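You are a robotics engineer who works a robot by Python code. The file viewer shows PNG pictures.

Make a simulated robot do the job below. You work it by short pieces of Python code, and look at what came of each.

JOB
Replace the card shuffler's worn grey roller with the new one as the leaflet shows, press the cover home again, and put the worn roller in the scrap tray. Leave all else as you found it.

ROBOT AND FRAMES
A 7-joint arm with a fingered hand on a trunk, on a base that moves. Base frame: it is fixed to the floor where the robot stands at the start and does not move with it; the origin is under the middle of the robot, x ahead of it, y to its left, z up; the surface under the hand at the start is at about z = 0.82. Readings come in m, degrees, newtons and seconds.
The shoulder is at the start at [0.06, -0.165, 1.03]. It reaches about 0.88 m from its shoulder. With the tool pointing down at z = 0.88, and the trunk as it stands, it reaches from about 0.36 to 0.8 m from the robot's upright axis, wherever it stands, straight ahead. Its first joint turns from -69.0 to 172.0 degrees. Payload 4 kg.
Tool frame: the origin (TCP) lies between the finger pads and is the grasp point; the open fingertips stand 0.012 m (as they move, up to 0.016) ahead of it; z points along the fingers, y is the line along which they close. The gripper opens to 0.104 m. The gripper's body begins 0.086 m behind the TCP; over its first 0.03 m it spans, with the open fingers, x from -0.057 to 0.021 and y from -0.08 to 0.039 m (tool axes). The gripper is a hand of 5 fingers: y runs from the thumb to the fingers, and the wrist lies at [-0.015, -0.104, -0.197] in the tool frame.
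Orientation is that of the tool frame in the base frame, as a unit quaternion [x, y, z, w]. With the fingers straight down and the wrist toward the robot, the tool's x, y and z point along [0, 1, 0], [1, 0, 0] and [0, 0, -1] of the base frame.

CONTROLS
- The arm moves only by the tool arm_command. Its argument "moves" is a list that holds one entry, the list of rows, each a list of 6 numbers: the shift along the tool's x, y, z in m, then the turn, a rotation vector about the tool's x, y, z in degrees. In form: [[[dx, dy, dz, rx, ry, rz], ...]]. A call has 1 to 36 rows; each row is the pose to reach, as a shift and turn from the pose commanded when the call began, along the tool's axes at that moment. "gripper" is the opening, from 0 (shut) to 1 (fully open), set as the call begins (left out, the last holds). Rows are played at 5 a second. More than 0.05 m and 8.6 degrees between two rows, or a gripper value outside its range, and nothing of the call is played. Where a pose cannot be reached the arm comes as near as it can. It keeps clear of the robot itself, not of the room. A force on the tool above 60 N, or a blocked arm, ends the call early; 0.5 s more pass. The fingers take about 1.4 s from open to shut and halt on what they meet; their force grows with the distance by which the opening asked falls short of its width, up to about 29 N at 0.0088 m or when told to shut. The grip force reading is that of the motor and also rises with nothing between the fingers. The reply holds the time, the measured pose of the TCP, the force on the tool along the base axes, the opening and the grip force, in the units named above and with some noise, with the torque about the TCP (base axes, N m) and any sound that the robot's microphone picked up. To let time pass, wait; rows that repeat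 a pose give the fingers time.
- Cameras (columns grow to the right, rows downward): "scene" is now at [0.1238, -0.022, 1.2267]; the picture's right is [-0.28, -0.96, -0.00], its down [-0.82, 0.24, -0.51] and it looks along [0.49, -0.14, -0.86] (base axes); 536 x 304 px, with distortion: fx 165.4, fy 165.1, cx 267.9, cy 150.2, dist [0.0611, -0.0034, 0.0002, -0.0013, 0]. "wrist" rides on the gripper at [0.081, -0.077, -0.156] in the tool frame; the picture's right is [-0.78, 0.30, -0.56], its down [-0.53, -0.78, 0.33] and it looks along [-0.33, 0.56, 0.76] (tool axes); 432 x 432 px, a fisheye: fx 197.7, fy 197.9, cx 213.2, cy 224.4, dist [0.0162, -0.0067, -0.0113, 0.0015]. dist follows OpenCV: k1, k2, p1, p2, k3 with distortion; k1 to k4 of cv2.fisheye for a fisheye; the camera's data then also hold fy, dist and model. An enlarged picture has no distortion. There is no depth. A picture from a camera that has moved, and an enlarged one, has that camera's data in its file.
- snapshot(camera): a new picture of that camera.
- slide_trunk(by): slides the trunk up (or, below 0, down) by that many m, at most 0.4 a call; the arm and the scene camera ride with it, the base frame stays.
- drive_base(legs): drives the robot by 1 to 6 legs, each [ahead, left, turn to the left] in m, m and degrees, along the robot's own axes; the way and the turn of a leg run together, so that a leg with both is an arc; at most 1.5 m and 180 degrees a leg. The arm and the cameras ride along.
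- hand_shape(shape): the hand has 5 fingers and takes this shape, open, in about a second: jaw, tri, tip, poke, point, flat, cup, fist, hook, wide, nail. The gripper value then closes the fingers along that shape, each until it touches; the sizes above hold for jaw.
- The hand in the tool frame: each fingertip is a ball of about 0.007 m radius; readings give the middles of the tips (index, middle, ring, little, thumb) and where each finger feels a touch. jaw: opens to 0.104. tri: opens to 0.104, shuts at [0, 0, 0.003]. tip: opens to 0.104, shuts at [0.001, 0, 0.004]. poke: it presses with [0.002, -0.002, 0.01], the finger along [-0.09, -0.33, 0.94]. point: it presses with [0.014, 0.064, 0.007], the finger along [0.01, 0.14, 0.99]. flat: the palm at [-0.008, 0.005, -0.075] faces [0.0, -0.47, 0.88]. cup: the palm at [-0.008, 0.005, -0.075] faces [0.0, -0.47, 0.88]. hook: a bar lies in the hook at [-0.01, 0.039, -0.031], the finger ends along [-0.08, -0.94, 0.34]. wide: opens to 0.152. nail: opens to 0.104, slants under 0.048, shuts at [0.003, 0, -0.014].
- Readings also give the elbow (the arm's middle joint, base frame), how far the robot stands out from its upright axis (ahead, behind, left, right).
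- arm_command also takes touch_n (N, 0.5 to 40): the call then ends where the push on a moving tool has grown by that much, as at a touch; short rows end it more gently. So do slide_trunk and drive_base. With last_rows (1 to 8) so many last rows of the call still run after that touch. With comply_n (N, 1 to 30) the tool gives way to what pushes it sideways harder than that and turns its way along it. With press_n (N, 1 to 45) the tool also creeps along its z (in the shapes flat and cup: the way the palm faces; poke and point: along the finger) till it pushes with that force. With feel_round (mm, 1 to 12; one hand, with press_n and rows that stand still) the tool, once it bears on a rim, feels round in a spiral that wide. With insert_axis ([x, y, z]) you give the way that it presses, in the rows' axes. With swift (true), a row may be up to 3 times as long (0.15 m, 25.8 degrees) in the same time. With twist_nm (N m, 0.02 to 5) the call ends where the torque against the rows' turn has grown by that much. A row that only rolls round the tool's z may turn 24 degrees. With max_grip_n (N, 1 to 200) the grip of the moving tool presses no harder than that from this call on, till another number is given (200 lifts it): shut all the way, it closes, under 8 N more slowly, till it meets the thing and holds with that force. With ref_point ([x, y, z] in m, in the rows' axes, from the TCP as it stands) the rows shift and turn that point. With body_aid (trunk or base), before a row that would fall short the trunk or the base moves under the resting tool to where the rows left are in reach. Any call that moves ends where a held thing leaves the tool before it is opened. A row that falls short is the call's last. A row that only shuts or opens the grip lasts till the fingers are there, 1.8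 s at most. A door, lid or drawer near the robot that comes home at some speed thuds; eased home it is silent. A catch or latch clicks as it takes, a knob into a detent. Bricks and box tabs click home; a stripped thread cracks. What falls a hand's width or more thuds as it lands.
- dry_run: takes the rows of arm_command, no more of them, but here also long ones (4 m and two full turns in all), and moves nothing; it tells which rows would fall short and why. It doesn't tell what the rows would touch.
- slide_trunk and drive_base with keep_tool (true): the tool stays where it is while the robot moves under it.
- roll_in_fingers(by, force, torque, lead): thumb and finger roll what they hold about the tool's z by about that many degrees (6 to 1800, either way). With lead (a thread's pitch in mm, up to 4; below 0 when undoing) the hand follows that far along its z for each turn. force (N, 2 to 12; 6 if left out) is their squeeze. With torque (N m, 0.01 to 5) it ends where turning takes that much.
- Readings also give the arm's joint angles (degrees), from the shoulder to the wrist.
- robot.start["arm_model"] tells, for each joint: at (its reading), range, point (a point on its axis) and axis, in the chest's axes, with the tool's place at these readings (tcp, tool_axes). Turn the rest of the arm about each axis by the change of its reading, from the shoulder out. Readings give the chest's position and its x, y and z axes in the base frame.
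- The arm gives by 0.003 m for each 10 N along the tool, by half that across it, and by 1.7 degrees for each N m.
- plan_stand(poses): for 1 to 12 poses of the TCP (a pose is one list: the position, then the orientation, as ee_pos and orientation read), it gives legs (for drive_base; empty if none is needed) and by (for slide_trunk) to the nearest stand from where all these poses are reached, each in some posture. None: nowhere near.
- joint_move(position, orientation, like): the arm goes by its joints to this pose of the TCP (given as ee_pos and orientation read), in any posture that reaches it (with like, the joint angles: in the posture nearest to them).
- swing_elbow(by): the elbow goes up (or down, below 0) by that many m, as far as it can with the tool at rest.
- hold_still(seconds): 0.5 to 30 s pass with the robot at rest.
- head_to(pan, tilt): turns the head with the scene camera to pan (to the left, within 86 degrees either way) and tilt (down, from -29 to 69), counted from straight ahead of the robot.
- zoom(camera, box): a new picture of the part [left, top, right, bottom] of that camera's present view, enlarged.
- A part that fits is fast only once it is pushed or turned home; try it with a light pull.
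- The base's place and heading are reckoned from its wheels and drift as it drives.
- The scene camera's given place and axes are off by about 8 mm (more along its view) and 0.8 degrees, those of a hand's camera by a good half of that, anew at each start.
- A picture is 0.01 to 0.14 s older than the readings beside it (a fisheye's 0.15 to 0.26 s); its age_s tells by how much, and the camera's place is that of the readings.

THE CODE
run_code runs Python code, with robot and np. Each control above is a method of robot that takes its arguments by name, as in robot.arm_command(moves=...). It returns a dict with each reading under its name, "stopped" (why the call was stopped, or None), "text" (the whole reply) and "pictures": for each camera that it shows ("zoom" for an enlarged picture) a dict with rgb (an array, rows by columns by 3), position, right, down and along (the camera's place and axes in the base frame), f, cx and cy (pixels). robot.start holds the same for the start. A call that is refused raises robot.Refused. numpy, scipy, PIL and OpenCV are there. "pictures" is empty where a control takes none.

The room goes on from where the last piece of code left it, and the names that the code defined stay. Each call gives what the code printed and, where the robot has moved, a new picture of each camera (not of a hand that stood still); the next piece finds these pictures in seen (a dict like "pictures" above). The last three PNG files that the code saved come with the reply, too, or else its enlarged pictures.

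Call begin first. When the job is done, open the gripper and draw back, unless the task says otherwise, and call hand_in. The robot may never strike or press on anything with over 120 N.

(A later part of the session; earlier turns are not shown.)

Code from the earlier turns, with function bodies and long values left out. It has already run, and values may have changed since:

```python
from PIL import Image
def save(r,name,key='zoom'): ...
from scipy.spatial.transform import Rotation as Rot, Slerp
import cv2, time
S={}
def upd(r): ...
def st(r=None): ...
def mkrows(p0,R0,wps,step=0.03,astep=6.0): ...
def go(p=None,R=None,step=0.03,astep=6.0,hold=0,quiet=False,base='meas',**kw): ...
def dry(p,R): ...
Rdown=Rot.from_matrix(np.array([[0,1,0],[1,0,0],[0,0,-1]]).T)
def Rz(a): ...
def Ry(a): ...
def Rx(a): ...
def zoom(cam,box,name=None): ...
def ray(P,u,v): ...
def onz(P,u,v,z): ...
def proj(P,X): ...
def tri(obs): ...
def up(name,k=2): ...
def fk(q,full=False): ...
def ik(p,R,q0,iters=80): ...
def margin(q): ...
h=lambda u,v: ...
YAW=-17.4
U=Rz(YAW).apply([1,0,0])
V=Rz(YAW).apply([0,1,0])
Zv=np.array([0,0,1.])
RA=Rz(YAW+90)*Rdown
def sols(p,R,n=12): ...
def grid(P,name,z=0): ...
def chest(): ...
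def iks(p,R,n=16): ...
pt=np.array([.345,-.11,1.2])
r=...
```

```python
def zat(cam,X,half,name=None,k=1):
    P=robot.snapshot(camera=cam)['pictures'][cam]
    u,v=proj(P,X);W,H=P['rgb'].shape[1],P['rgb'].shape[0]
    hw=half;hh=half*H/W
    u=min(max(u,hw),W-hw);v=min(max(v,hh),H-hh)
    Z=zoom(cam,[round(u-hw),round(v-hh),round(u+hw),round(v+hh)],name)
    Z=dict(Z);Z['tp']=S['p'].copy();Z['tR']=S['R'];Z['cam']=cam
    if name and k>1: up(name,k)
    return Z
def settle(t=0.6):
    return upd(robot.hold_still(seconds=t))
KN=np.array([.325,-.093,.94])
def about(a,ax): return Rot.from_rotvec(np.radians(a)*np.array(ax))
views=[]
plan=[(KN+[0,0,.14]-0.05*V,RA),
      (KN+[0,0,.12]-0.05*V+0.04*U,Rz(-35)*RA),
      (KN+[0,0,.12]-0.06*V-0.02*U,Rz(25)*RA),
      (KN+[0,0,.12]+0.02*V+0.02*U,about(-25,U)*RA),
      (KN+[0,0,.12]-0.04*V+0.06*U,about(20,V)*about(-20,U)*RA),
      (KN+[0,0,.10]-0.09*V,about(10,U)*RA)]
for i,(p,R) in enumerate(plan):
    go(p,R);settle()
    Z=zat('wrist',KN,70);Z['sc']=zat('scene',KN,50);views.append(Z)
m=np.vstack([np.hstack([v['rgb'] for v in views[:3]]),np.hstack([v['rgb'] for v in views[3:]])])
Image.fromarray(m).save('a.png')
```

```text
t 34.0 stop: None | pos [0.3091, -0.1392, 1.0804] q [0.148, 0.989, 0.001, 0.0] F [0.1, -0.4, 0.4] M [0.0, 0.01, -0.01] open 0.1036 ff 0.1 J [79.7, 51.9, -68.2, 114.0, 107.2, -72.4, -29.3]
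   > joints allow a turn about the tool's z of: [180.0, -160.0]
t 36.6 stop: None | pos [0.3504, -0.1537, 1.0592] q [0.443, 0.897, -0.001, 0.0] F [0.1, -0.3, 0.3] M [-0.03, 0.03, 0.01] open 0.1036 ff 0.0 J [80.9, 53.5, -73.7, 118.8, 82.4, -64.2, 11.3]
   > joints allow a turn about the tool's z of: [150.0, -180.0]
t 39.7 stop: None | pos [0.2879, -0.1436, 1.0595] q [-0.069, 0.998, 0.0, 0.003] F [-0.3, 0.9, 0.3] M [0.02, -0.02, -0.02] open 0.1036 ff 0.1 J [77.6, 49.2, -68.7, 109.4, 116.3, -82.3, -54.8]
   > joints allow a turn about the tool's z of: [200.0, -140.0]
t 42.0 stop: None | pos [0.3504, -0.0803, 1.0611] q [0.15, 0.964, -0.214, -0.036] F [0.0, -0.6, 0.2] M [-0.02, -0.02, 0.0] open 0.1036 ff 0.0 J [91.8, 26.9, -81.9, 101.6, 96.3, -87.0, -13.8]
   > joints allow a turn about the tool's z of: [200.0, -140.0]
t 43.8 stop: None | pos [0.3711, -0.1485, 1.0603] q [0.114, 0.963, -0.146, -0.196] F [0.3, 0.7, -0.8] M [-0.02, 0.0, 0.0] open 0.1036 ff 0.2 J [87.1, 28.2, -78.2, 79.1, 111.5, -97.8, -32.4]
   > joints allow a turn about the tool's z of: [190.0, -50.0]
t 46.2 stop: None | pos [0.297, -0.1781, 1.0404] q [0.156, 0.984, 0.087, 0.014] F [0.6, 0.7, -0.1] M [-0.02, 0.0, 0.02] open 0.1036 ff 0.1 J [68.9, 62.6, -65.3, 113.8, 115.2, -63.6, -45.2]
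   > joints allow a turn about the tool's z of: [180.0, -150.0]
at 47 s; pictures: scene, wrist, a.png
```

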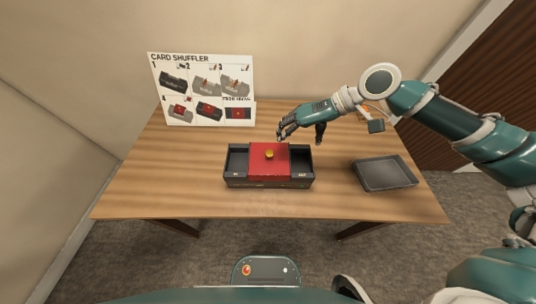

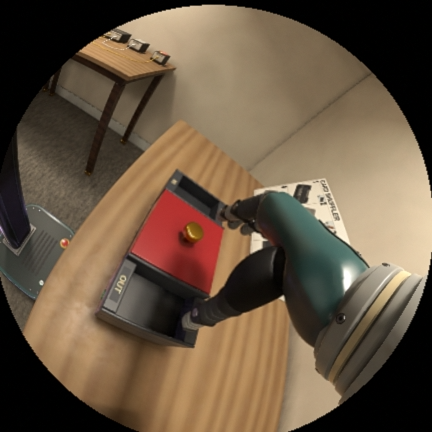

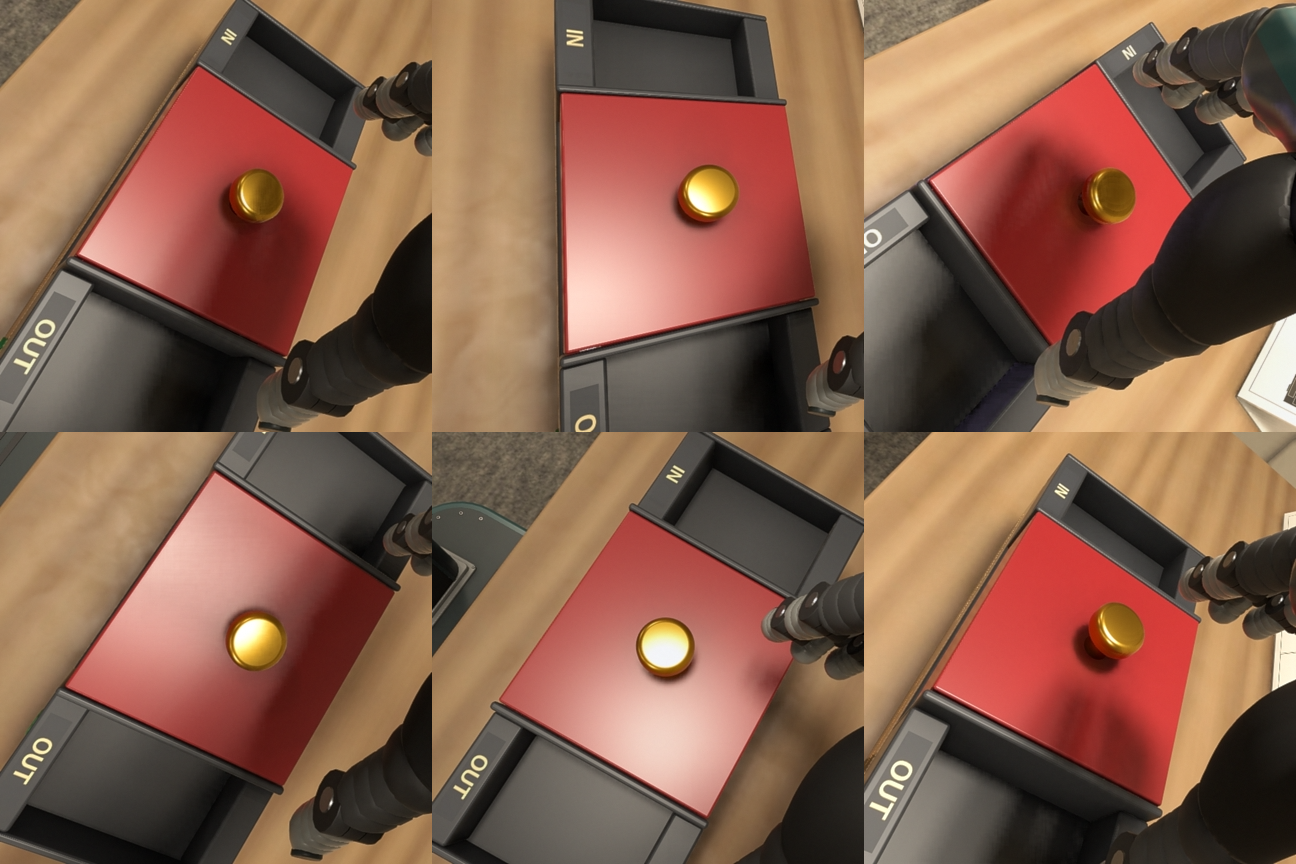

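```python
from scipy.optimize import least_squares
CAL={'wrist':np.zeros(6),'scene':np.zeros(6)}
def corr(P,c):
    Q=dict(P);M=np.array([P['right'],P['down'],P['along']],float).T
    u_,s_,vt=np.linalg.svd(M);M=u_@vt
    Q['position']=np.array(P['position'])+M@c[:3];M2=M@Rot.from_rotvec(c[3:]).as_matrix()
    Q['right'],Q['down'],Q['along']=M2.T;return Q
def C(P,cam=None): return corr(P,CAL[cam or P['cam']])
ob={0:{'FL':(198,66),'BL':(352,168),'FR':(77,256)},1:{'FL':(560,93),'BL':(784,104),'BR':(815,298),'FR':(566,353)},2:{'FL':(1097,65),'FR':(929,181)},
3:{'FL':(217,471),'BL':(394,592),'BR':(281,787),'FR':(66,688)},4:{'FL':(631,511),'BR':(707,817),'FR':(499,700)},5:{'FL':(1038,512),'BL':(1198,622),'BR':(1160,806),'FR':(930,690)}}
sg={'FL':(-1,1),'BL':(1,1),'BR':(1,-1),'FR':(-1,-1)}
def cpt(x,k): return x[:3]+Rz(x[3]).apply([sg[k][0]*x[4]/2,sg[k][1]*x[5]/2,0])
def res(x):
    o=[]
    for i,d in ob.items():
        P=corr(views[i],x[6:12])
        for k,(u,v) in d.items(): o+=list(proj(P,cpt(x,k))-[u-432*(i%3),v-432*(i//3)])
    return np.r_[o,x[6:9]/0.004,x[9:12]/np.radians(.5)]
f=least_squares(res,np.r_[KN,YAW,.133,.136,np.zeros(6)],x_scale=[.001]*3+[.5]+[.001]*5+[.005]*3)
print(f.x,np.round(f.fun,1));print(np.sqrt(np.diag(np.linalg.inv(f.jac.T@f.jac))))
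print(views[0]['f'],views[0]['cx'],views[0]['cy'])
Image.fromarray(views[0]['sc']['rgb']).save('a.png');up('a.png')
```

```text
[  0.3277  -0.0928   0.9361 -17.6191   0.1341   0.1388  -0.0001  -0.003   -0.0002  -0.       0.0048   0.0026] [ 1.5  0.1  1.1  0.6 -0.1 -0.5  1.2  0.2 -1.   1.6 -1.  -1.2 -0.2  1.  -1.2 -0.3 -0.7  0.9 -1.6 -0.9  0.8 -1.   1.2 -0.7 -0.9 -0.6 -0.2 -1.5 -1.   0.6 -0.4
  0.2  0.4  0.9 -0.1  0.3 -0.3  0.8  2.2 -0.4 -0.  -0.8 -0.  -0.   0.6  0.3]
[0.0008 0.0007 0.0006 0.331  0.0008 0.0008 0.0014 0.0016 0.0018 0.0044 0.004  0.0054]
511.1 344.9 126.7
at 47 s; pictures: a.png
```

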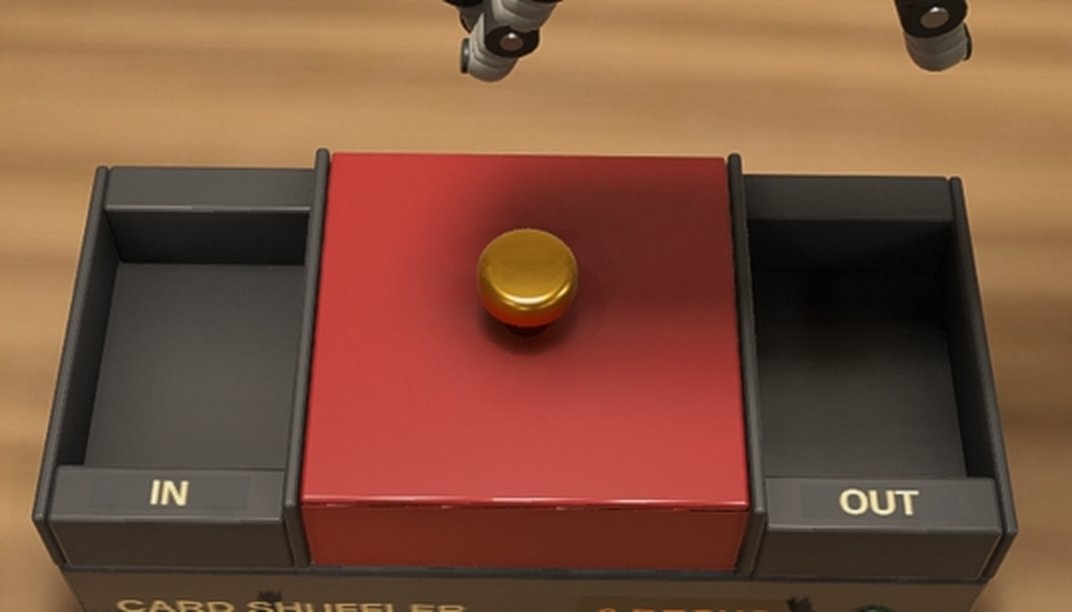

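```python
CAL['wrist']=f.x[6:12].copy();COV=f.x[:3].copy();YAW=f.x[3]
U=Rz(YAW).apply([1,0,0]);V=Rz(YAW).apply([0,1,0]);RA=Rz(YAW+90)*Rdown
kk=[(261,193),(710,191),(1111,193),(258,642),(665,645),(1120,626)]
print(tri([(C(views[i]),u-432*(i%3),v-432*(i//3)) for i,(u,v) in enumerate(kk)]))
P=C(views[4]);print(np.linalg.norm(onz(P,636-432,647-432,.963)-onz(P,695-432,647-432,.963)))
go(COV+[0,0,.07]-0.16*V,about(25,U)*RA);settle()
Zk=zat('wrist',COV+[0,0,.015],28,'a.png',2)
```

```text
(array([ 0.3274, -0.0928,  0.9647]), [0.0006, 0.0002, 0.0013, 0.0004, 0.0007, 0.0006])
0.03189295473253557
t 47.9 stop: None | pos [0.2796, -0.2451, 1.0071] q [0.149, 0.965, 0.215, 0.034] F [-0.2, -0.4, 0.1] M [-0.04, 0.03, 0.01] open 0.1036 ff 0.0 J [54.2, 72.5, -61.1, 104.1, 138.4, -62.1, -77.7]
   > joints allow a turn about the tool's z of: [50.0, -130.0]
at 48 s; pictures: scene, wrist, a.png
```

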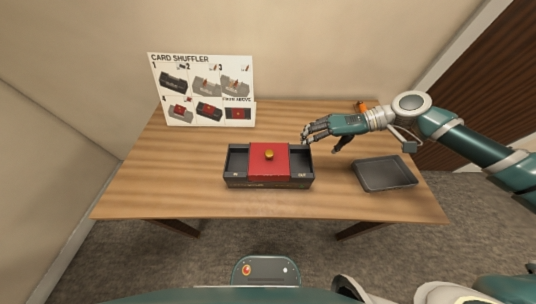

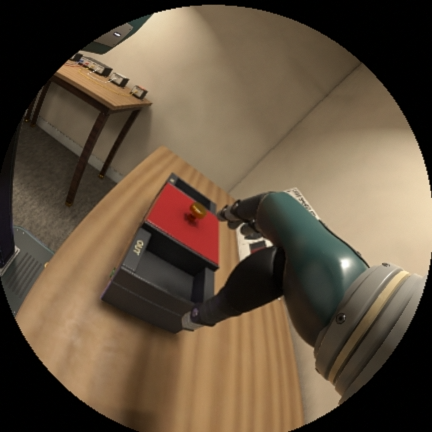

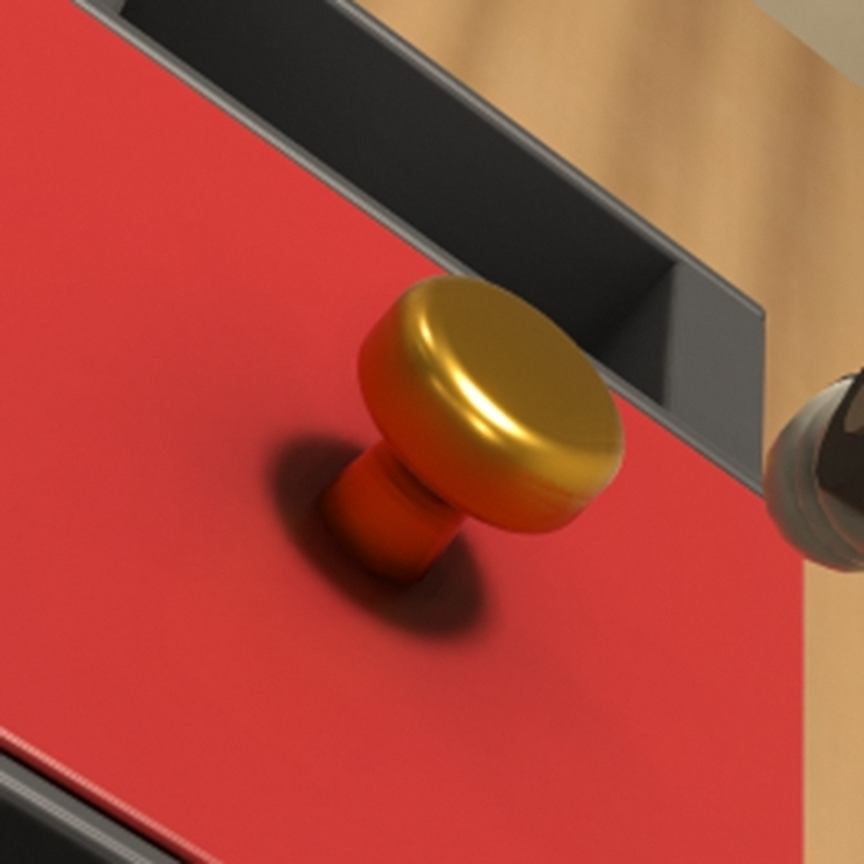

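```python
go(COV+[0,0,.12]-0.02*V,RA,quiet=True)
def grip(g,n=2,**kw):
    return upd(robot.arm_command(moves=[[[0,0,0,0,0,0]]*n],gripper=float(g),**kw))
ims=[]
for sh in ['tri','tip','jaw']:
    r=upd(robot.hand_shape(shape=sh));print(sh,r['opening'],r['fingertips'])
    for g in [0.5,0.3]:
        r=grip(g,4);print('  ',g,r['opening'],r['fingertips'])
        if g==0.5:
            ims.append(zat('scene',S['p']+[0,0,.03],45)['rgb'])
Image.fromarray(np.vstack(ims)).save('a.png')
```

```text
tri 0.1022 [[0.008, 0.0578, 0.0031], [-0.0087, 0.059, 0.0034], [-0.0259, -0.0074, -0.0525], [-0.0358, -0.0092, -0.0559], [0.0001, -0.0586, 0.0022]]
   0.5 0.0522 [[0.0088, 0.0333, 0.0041], [-0.0088, 0.0329, 0.0049], [-0.0252, -0.0069, -0.0551], [-0.0379, -0.0088, -0.0619], [0.0, -0.0332, 0.0028]]
   0.3 0.0302 [[0.009, 0.0225, 0.0037], [-0.0096, 0.0227, 0.0033], [-0.0252, -0.0069, -0.0551], [-0.0356, -0.0086, -0.0616], [0.0003, -0.0241, 0.0028]]
tip 0.0988 [[0.0002, 0.0581, 0.0033], [-0.0099, -0.003, -0.0439], [-0.0252, -0.0069, -0.0551], [-0.0356, -0.0086, -0.0616], [0.0002, -0.0578, 0.0022]]
   0.5 0.0504 [[0.0001, 0.0331, 0.0043], [-0.009, -0.0037, -0.0471], [-0.0252, -0.0069, -0.0551], [-0.0371, -0.0087, -0.0613], [-0.0002, -0.0343, 0.0032]]
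   0.3 0.0309 [[-0.0002, 0.0233, 0.0042], [-0.009, -0.0037, -0.0471], [-0.0252, -0.0069, -0.0551], [-0.0366, -0.0077, -0.062], [-0.0006, -0.0227, 0.0028]]
jaw 0.096 [[0.0055, 0.0558, 0.0044], [-0.0113, 0.0552, 0.0046], [-0.0266, 0.0522, 0.002], [-0.0436, 0.05, -0.017], [0.0009, -0.0582, 0.0025]]
   0.5 0.052 [[0.0057, 0.0329, 0.0034], [-0.011, 0.0329, 0.0039], [-0.0273, 0.033, 0.0], [-0.0415, 0.0362, -0.0117], [0.0006, -0.0338, 0.0032]]
   0.3 0.0294 [[0.0064, 0.0219, 0.0036], [-0.0112, 0.0215, 0.004], [-0.0265, 0.023, -0.0001], [-0.0426, 0.0259, -0.0125], [0.0003, -0.0235, 0.0029]]
at 63 s; pictures: scene, wrist, a.png
```

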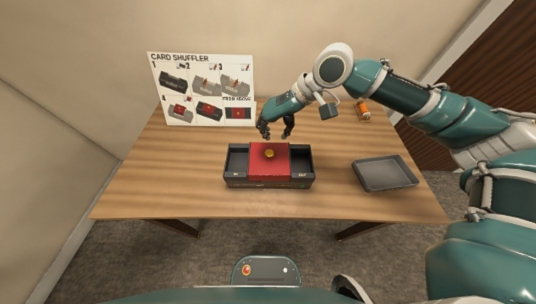

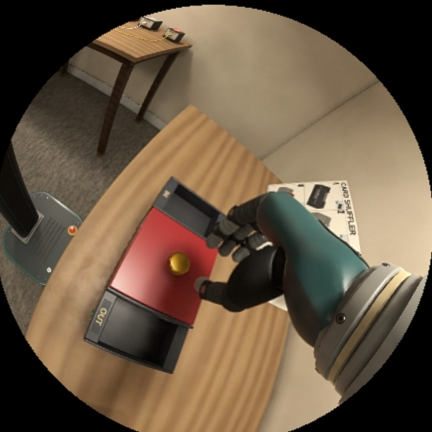

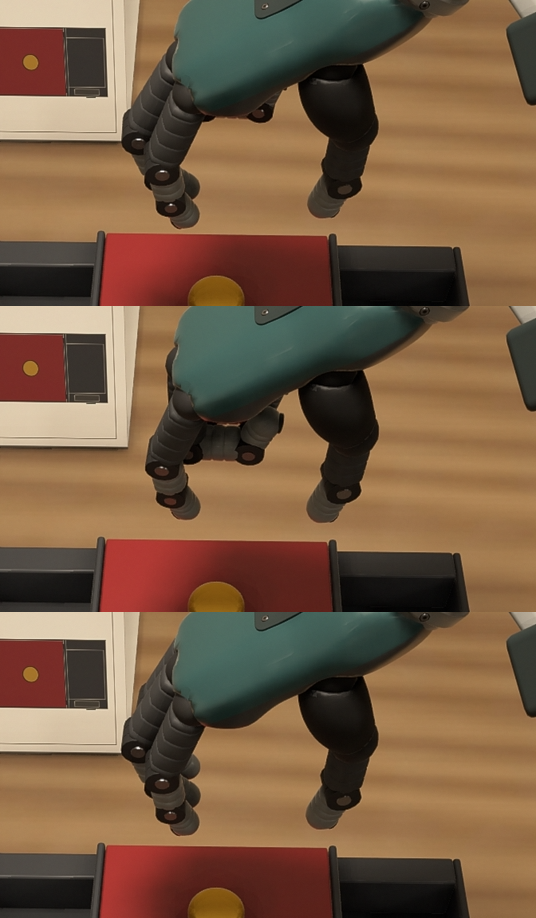

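```python
upd(robot.hand_shape(shape='tri'));grip(0.55,3)
KP=np.array([0.3275,-0.0928,0.959])
go(KP+[0,0,.04],RA,hold=1)
go(KP,RA,step=0.01,touch_n=4,hold=1)
go(KP,RA,hold=2)
print(S['r']['fingertips'])
Za=zat('wrist',KP,40,'a.png',2);Zb=zat('scene',KP,45,'b.png',2)
```

```text
t 66.6 stop: None | pos [0.3295, -0.0902, 1.0014] q [0.152, 0.988, 0.0, 0.0] F [-1.3, 0.2, -0.9] M [0.04, 0.01, 0.04] open 0.0559 ff 0.0 J [74.6, 44.9, -75.7, 112.7, 96.5, -63.4, -26.1]
   > joints allow a turn about the tool's z of: [170.0, -160.0]
t 68.8 stop: None | pos [0.3277, -0.0951, 0.9588] q [0.152, 0.988, 0.0, 0.0] F [0.3, 0.3, -0.3] M [-0.01, 0.02, 0.0] open 0.0559 ff 0.0 J [70.0, 45.6, -77.4, 112.0, 93.1, -60.2, -28.8]
   > joints allow a turn about the tool's z of: [170.0, -160.0]
t 69.6 stop: None | pos [0.3281, -0.0926, 0.9593] q [0.152, 0.988, 0.0, 0.0] F [-0.3, 0.6, 0.8] M [-0.03, 0.0, -0.01] open 0.0559 ff 0.0 J [70.0, 45.3, -77.4, 112.1, 92.9, -60.1, -28.4]
   > mean force: [0.01, 0.29, -0.01]
   > joints allow a turn about the tool's z of: [170.0, -160.0]
[[0.0079, 0.036, 0.0041], [-0.0086, 0.0346, 0.0037], [-0.025, -0.007, -0.0555], [-0.0369, -0.0081, -0.061], [-0.0001, -0.0363, 0.0027]]
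at 70 s; pictures: scene, wrist, a.png, b.png
```

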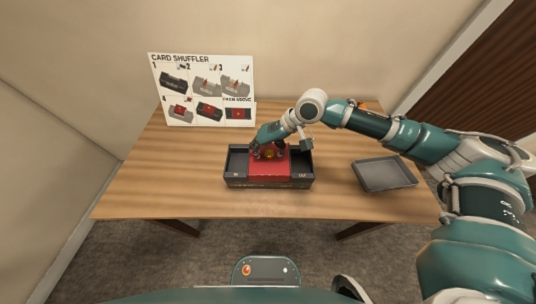

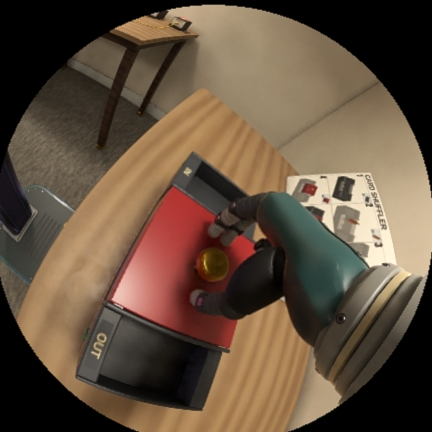

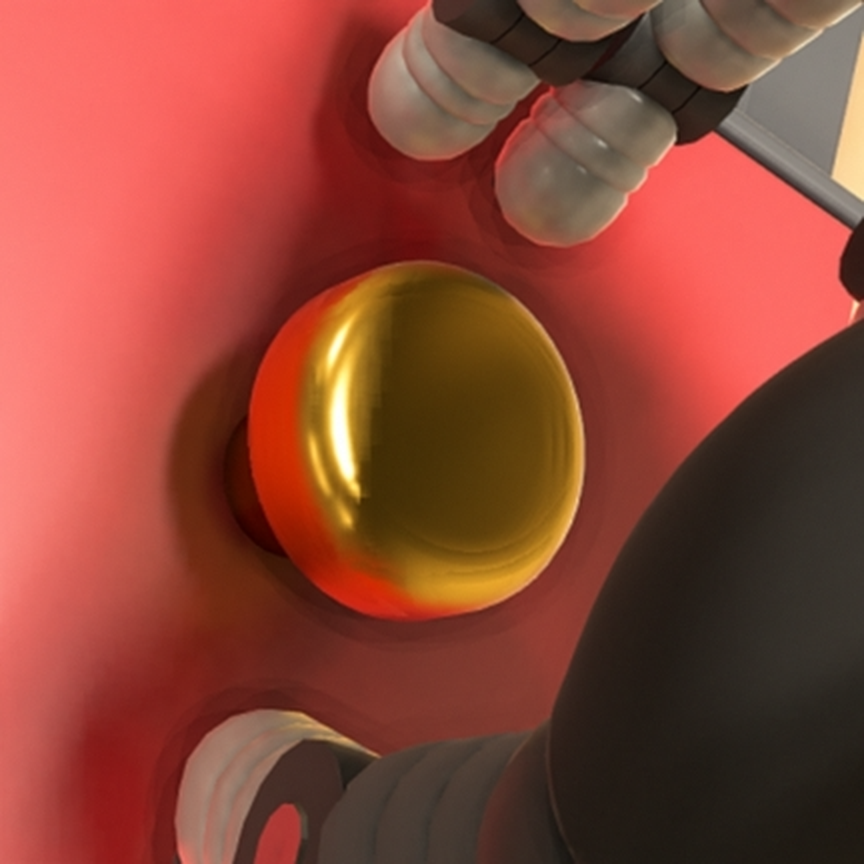

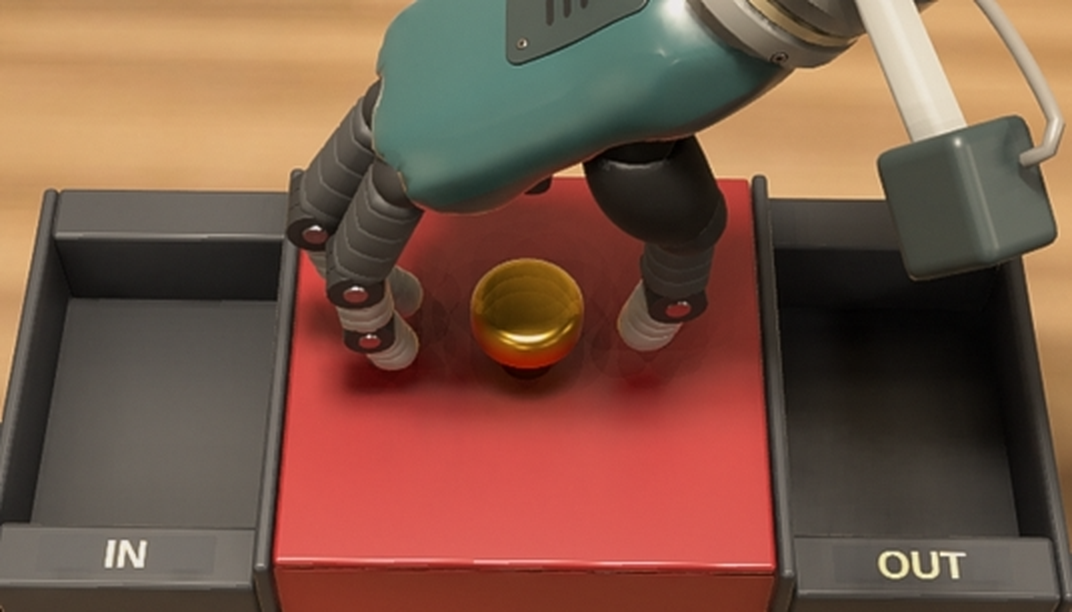

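```python
def overlay(P,pts,name,k=2,circ=None,lines=None):
    im=np.array(Image.fromarray(P['rgb']).resize((P['rgb'].shape[1]*k,P['rgb'].shape[0]*k),Image.LANCZOS))
    pp=lambda X:tuple(int(round(a)) for a in (proj(P,X)+.5)*k-.5)
    for X in pts: cv2.drawMarker(im,pp(X),(0,255,0),cv2.MARKER_CROSS,10,1)
    for X,rad in (circ or []):
        o=np.array(P['position']);d=X-o;d/=np.linalg.norm(d);a=np.cross(d,[0,0,1.1]+U*.3);a/=np.linalg.norm(a);b=np.cross(d,a)
        cv2.polylines(im,[np.array([pp(X+rad*(a*np.cos(t)+b*np.sin(t))) for t in np.linspace(0,6.283,40)])],True,(0,255,255),1)
    for L in (lines or []): cv2.polylines(im,[np.array([pp(X) for X in L])],False,(0,255,0),1)
    Image.fromarray(im).save(name)
def tips(): return [S['p']+S['R'].apply(t) for t in S['r']['fingertips']]
def ring(c,ax,rad):
    ax=np.array(ax,float);a=np.cross(ax,[.3,.5,.7]);a/=np.linalg.norm(a);b=np.cross(ax,a)
    return [c+rad*(a*np.cos(t)+b*np.sin(t)) for t in np.linspace(0,6.283,48)]
settle()
Za=zat('wrist',KP,50);T=tips()
kn=np.array([.3275,-.0928,0])
L=[ring(kn+[0,0,.9647],Zv,.013),ring(kn+[0,0,.955],Zv,.0158)]
overlay(C(Za),[],'a.png',2,[(T[i],.007) for i in (0,1,4)],L)
overlay(C(Zb),[],'b.png',2,[(T[i],.007) for i in (0,1,4)],L)
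```

```text
at 70 s; pictures: scene, wrist, a.png, b.png
```

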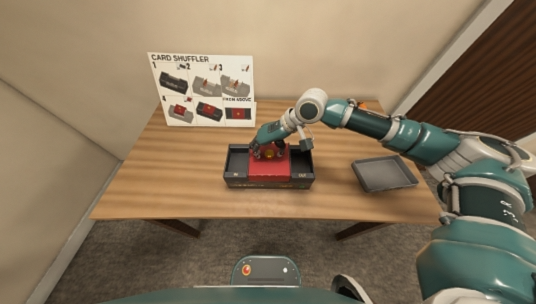

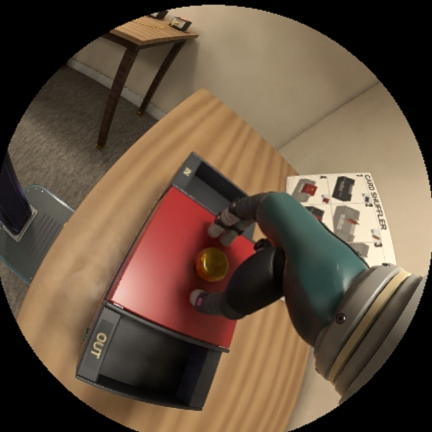

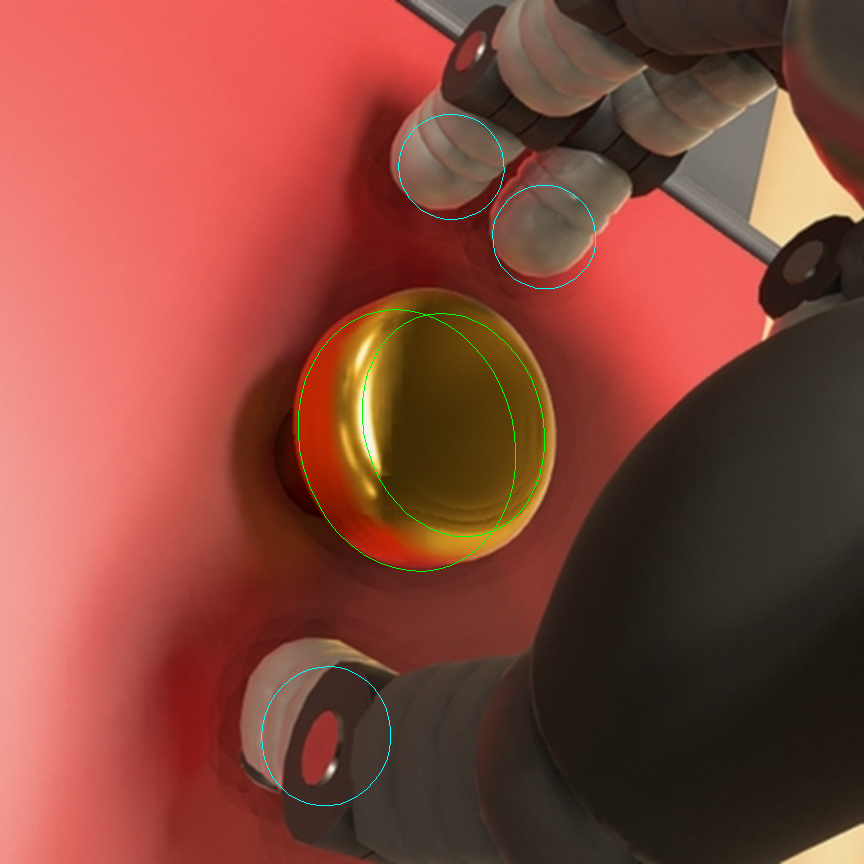

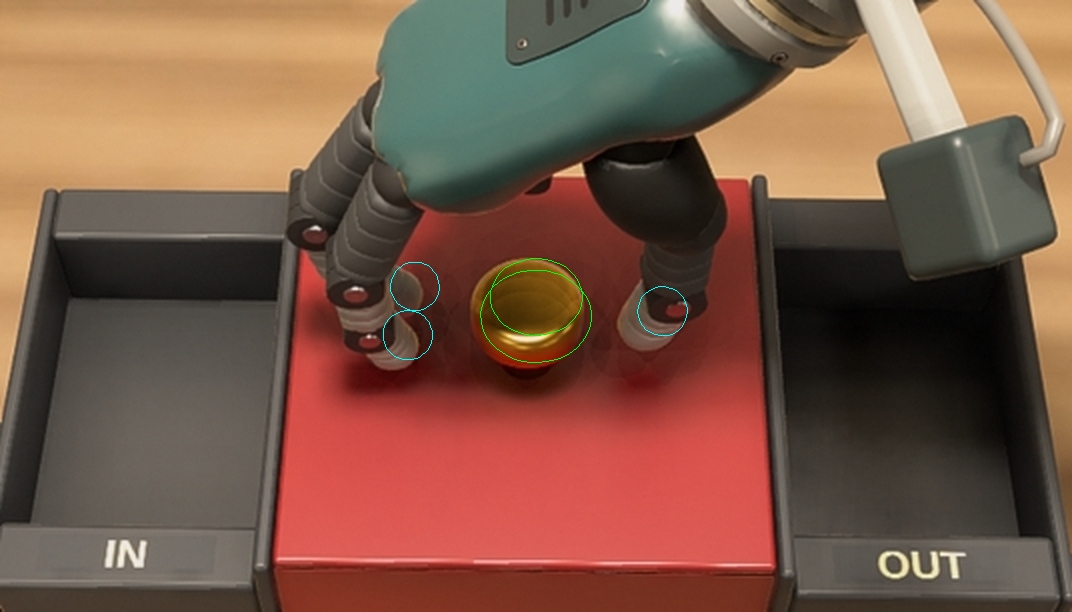

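```python
def rel(d,n=1,hold=0,rot=None,**kw):
    # shift in base frame relative to the commanded pose
    d=np.array(d,float);rv=np.zeros(3) if rot is None else S['R'].inv().apply(rot)
    rows=[[float(x) for x in np.r_[S['R'].inv().apply(d),rv]*(i+1)/n] for i in range(n)]
    rows+=[rows[-1]]*hold
    r=upd(robot.arm_command(moves=[rows],**kw));return r
def uvz(x): x=np.array(x);return np.array([x@U,x@V,x[2]])
def sh(r=None):
    r=r or S['r']
    F=r.get('mean force',r['wrist_force'])
    print('t',r['clock'],'stop:',r['stopped'],'uvz',uvz(r['ee_pos']),'rot',np.round(uvz(np.degrees((S['R']*RA.inv()).as_rotvec())),1),'F',np.round(uvz(F),1),'M',np.round(uvz(r['moment']),2),'open',r['opening'],'ff',r['finger_force'])
    known=['clock','ee_pos','orientation','wrist_force','moment','opening','finger_force','shape','fingertips','joint','elbow','trunk travel','robot x, y','stands out','chest ','head pan','mean force']
    for l in r['text'].split('\n'):
        if not any(l.startswith(k) for k in known): print('   >',l)
rel(-0.001*V,hold=1);sh()
grip(0,6,max_grip_n=20);sh();print(S['r']['fingertips'],S['r'].keys())
Za=zat('wrist',KP,50,'a.png',2);Zb=zat('scene',KP,45,'b.png',2)
```

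```text
t 70.8 stop: None uvz [0.3397 0.0099 0.9596] rot [0.  0.  0.1] F [ 0.2 -0.7  0.5] M [0.   0.   0.01] open 0.0559 ff 0.1
t 73.5 stop: None uvz [0.3392 0.0089 0.957 ] rot [-0.1  0.1  0. ] F [ 0.  -0.9 -0.1] M [-0.03  0.01 -0.01] open 0.0208 ff 19.9
   > touch: [[0.0069, 0.0138, -0.0011], [-0.0073, 0.0137, -0.0013], -, -, [0.0007, -0.0156, -0.0009]]
[[0.0082, 0.0154, 0.0037], [-0.0084, 0.0148, 0.0031], [-0.0253, -0.0056, -0.0632], [-0.0359, -0.0071, -0.0692], [0.0005, -0.0201, 0.0011]] dict_keys(['stopped', 'text', 'clock', 'ee_pos', 'orientation', 'wrist_force', 'mean force', 'moment', 'opening', 'finger_force', 'shape', 'fingertips', 'touch', 'joint angles', 'elbow', "joints allow a turn about the tool's z of", 'trunk travel left (down, up)', 'robot x, y, heading', 'stands out', 'chest position', 'chest axes', 'head pan, tilt', 'pictures'])
at 74 s; pictures: scene, wrist, a.png, b.png
```

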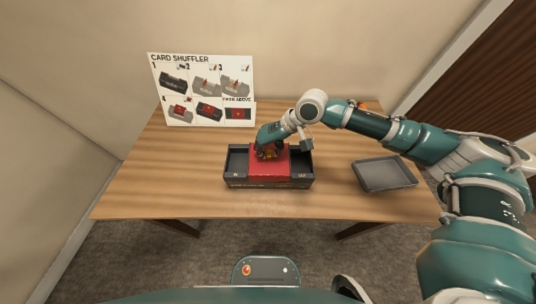

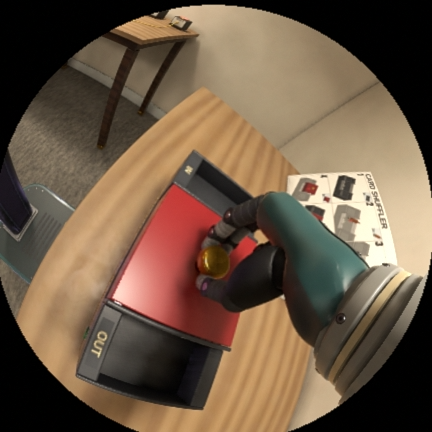

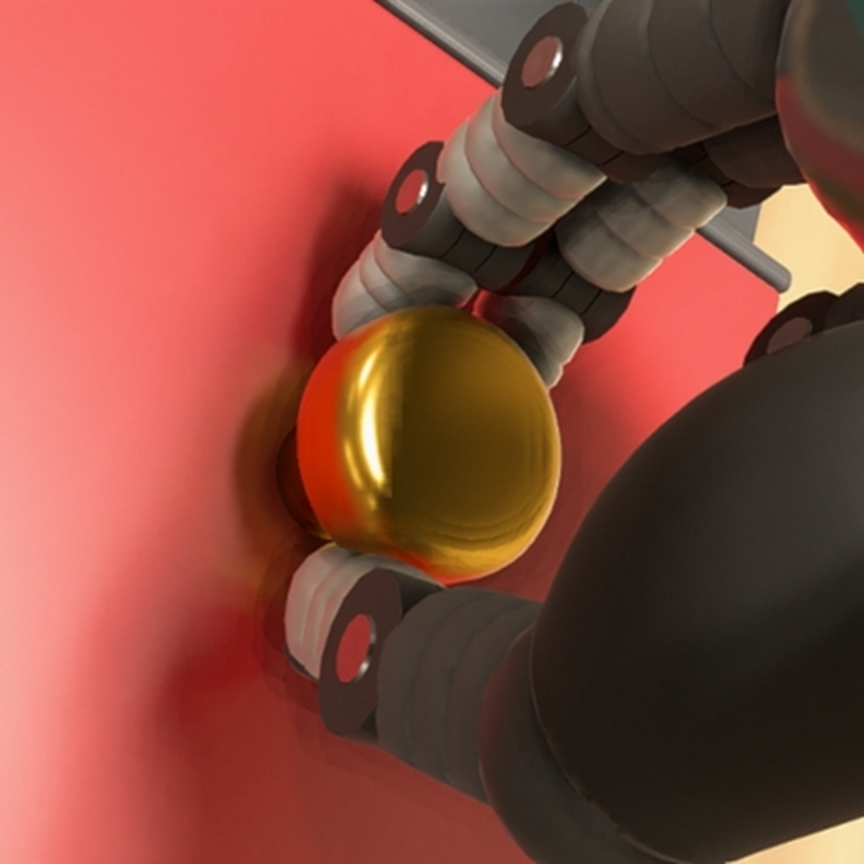

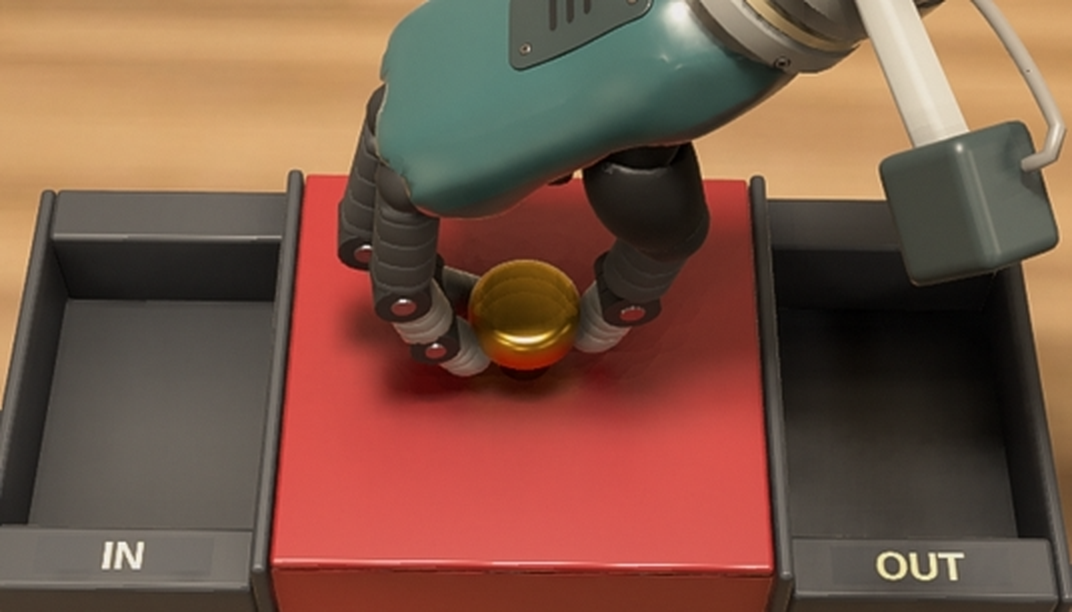

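```python
COVGRIP=S['p'].copy();Zcov0=Za
for i in range(6):
    r=rel([0,0,.002],hold=2);sh()
    if r['stopped'] or abs(r['mean force'][2])>22: break
Za=zat('wrist',KP,90,'a.png',2);Zb=zat('scene',KP,55,'b.png',2)
```

```text
t 74.4 stop: None uvz [0.3396 0.0091 0.9615] rot [-0.1 -0.   0.1] F [-0.  -2.4 -1.2] M [-0.13  0.01  0.02] open 0.0205 ff 20.6
   > touch: [[0.0087, 0.0149, -0.0019], [-0.007, 0.0136, -0.0025], -, -, [0.0007, -0.0162, -0.0018]]
   > heard: pop
t 75.1 stop: None uvz [0.3409 0.0103 0.9623] rot [-0.1 -0.   0.1] F [-0.7 -2.6 -1.8] M [-0.05 -0.01  0.05] open 0.02 ff 20.7
   > touch: [[0.0075, 0.0152, -0.0019], [-0.0068, 0.0108, -0.0013], -, -, [0.0013, -0.0149, -0.0028]]
t 75.8 stop: None uvz [0.34   0.009  0.9634] rot [-0.1  0.1  0.1] F [-1.2 -2.5 -2.2] M [-0.05  0.02  0.06] open 0.02 ff 19.7
   > touch: [[0.0072, 0.0161, -0.0015], [-0.008, 0.0106, -0.0003], -, -, [0.0007, -0.0148, -0.0036]]
t 76.5 stop: None uvz [0.339  0.0101 0.9658] rot [-0.1 -0.   0.2] F [-0.3 -1.6 -2.4] M [-0.08  0.03  0.06] open 0.0196 ff 20.1
   > touch: [[0.0077, 0.016, -0.0018], [-0.0082, 0.0121, -0.0007], -, -, [0.0006, -0.0155, -0.0039]]
t 77.2 stop: None uvz [0.3405 0.0084 0.9674] rot [-0.1  0.1  0.1] F [-0.7 -1.2 -2.3] M [-0.02  0.    0.05] open 0.0193 ff 20.0
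   > touch: [[0.008, 0.0158, -0.002], [-0.0084, 0.0115, -0.0015], -, -, [0.0014, -0.0152, -0.0035]]
t 77.9 stop: None uvz [0.3401 0.0096 0.9686] rot [-0.1  0.1  0.1] F [-0.3 -1.  -1.7] M [-0.05 -0.01  0.01] open 0.0193 ff 19.7
   > touch: [[0.0079, 0.016, -0.0018], [-0.0084, 0.0122, -0.0013], -, -, [0.0006, -0.0142, -0.0036]]
at 78 s; pictures: scene, wrist, a.png, b.png
```

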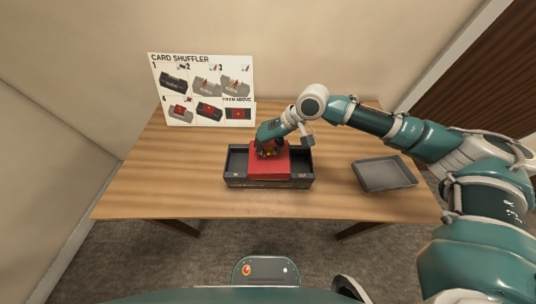

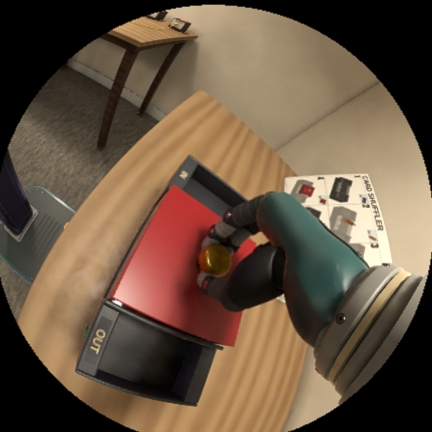

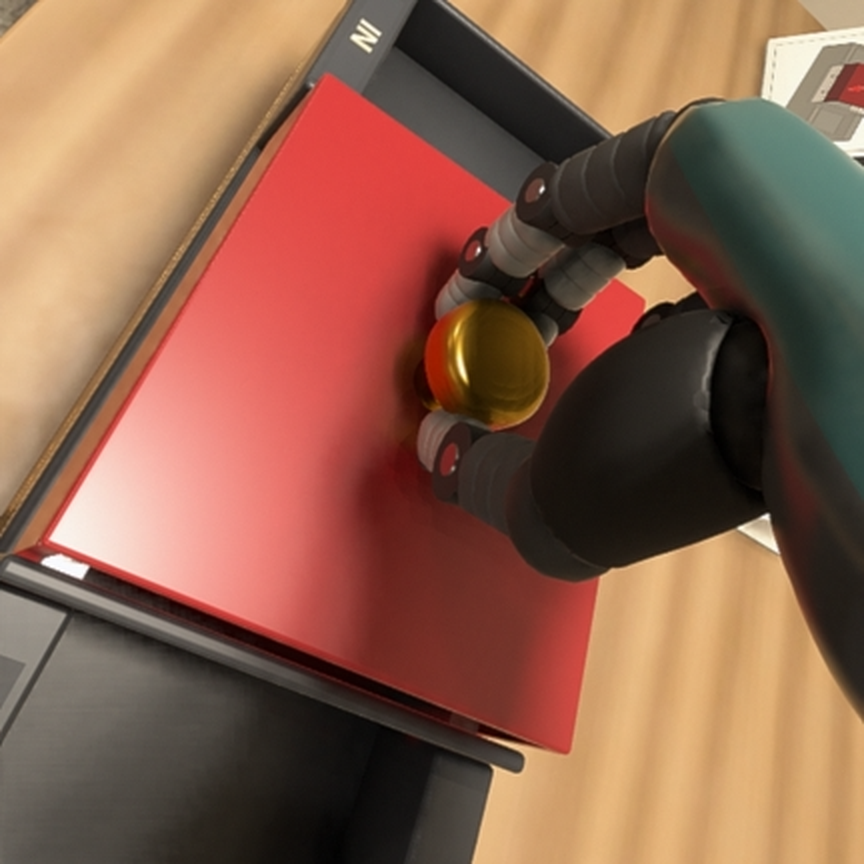

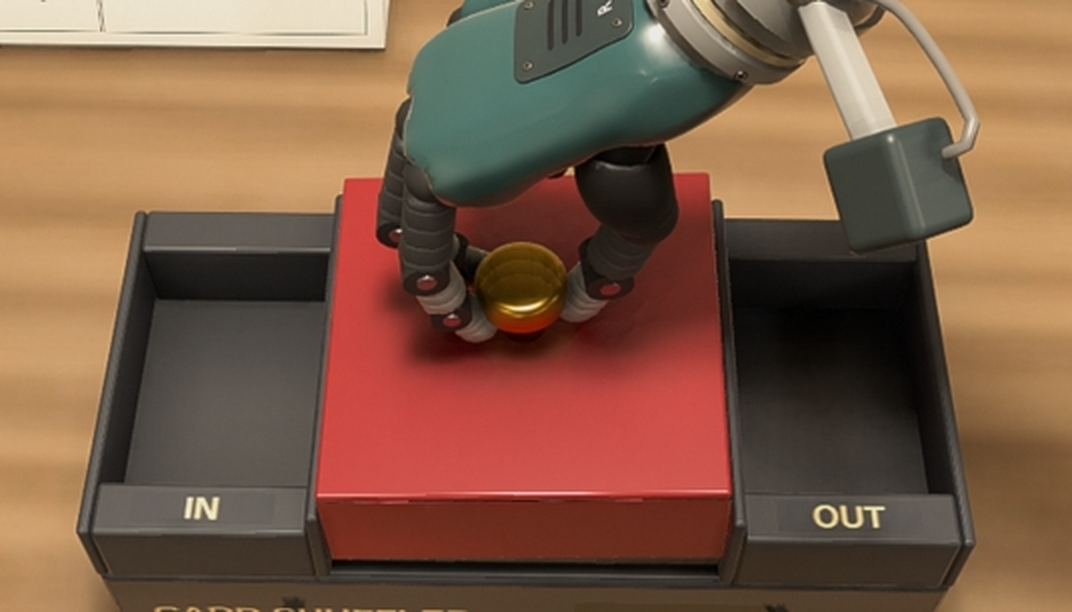

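```python
for i in range(3):
    r=rel([0,0,.012],n=4,hold=2,touch_n=8);sh()
    if r['stopped']: break
if not r['stopped']:
    r=rel([0,0,.035],n=5,hold=2);sh()
Za=zat('wrist',S['p'],90,'a.png',2);Zb=zat('scene',KP,55,'b.png',2)
```

```text
t 79.5 stop: None uvz [0.3404 0.0102 0.9828] rot [0.  0.  0.1] F [ 0.3 -0.5 -2. ] M [-0.03  0.    0.04] open 0.0192 ff 19.7
   > touch: [[0.008, 0.0165, -0.0025], [-0.008, 0.0123, -0.0014], -, -, [0.0018, -0.0135, -0.0039]]
t 81.1 stop: None uvz [0.3393 0.0087 0.9941] rot [-0.1 -0.   0.1] F [-0.2 -0.2 -2. ] M [-0.02 -0.02  0.01] open 0.0192 ff 20.2
   > touch: [[0.0081, 0.0159, -0.0029], [-0.0083, 0.0111, -0.0012], -, -, [0.0009, -0.0139, -0.0038]]
t 82.6 stop: None uvz [0.3401 0.0104 1.0062] rot [0.  0.  0.1] F [ 0.1  0.3 -1.7] M [0.   0.03 0.  ] open 0.0139 ff 19.5
   > touch: [[0.0087, 0.0157, -0.0052], [-0.0068, 0.0086, 0.0013], -, -, [0.0004, -0.0136, -0.0038]]
t 84.3 stop: None uvz [0.3398 0.0089 1.0404] rot [0.  0.  0.1] F [-0.2 -0.2 -2. ] M [-0.02 -0.02 -0.01] open 0.0134 ff 19.4
   > touch: [[0.0081, 0.0155, -0.0037], [-0.006, 0.0073, 0.0053], -, -, [0.0013, -0.0121, -0.0043]]
at 84 s; pictures: scene, wrist, a.png, b.png
```

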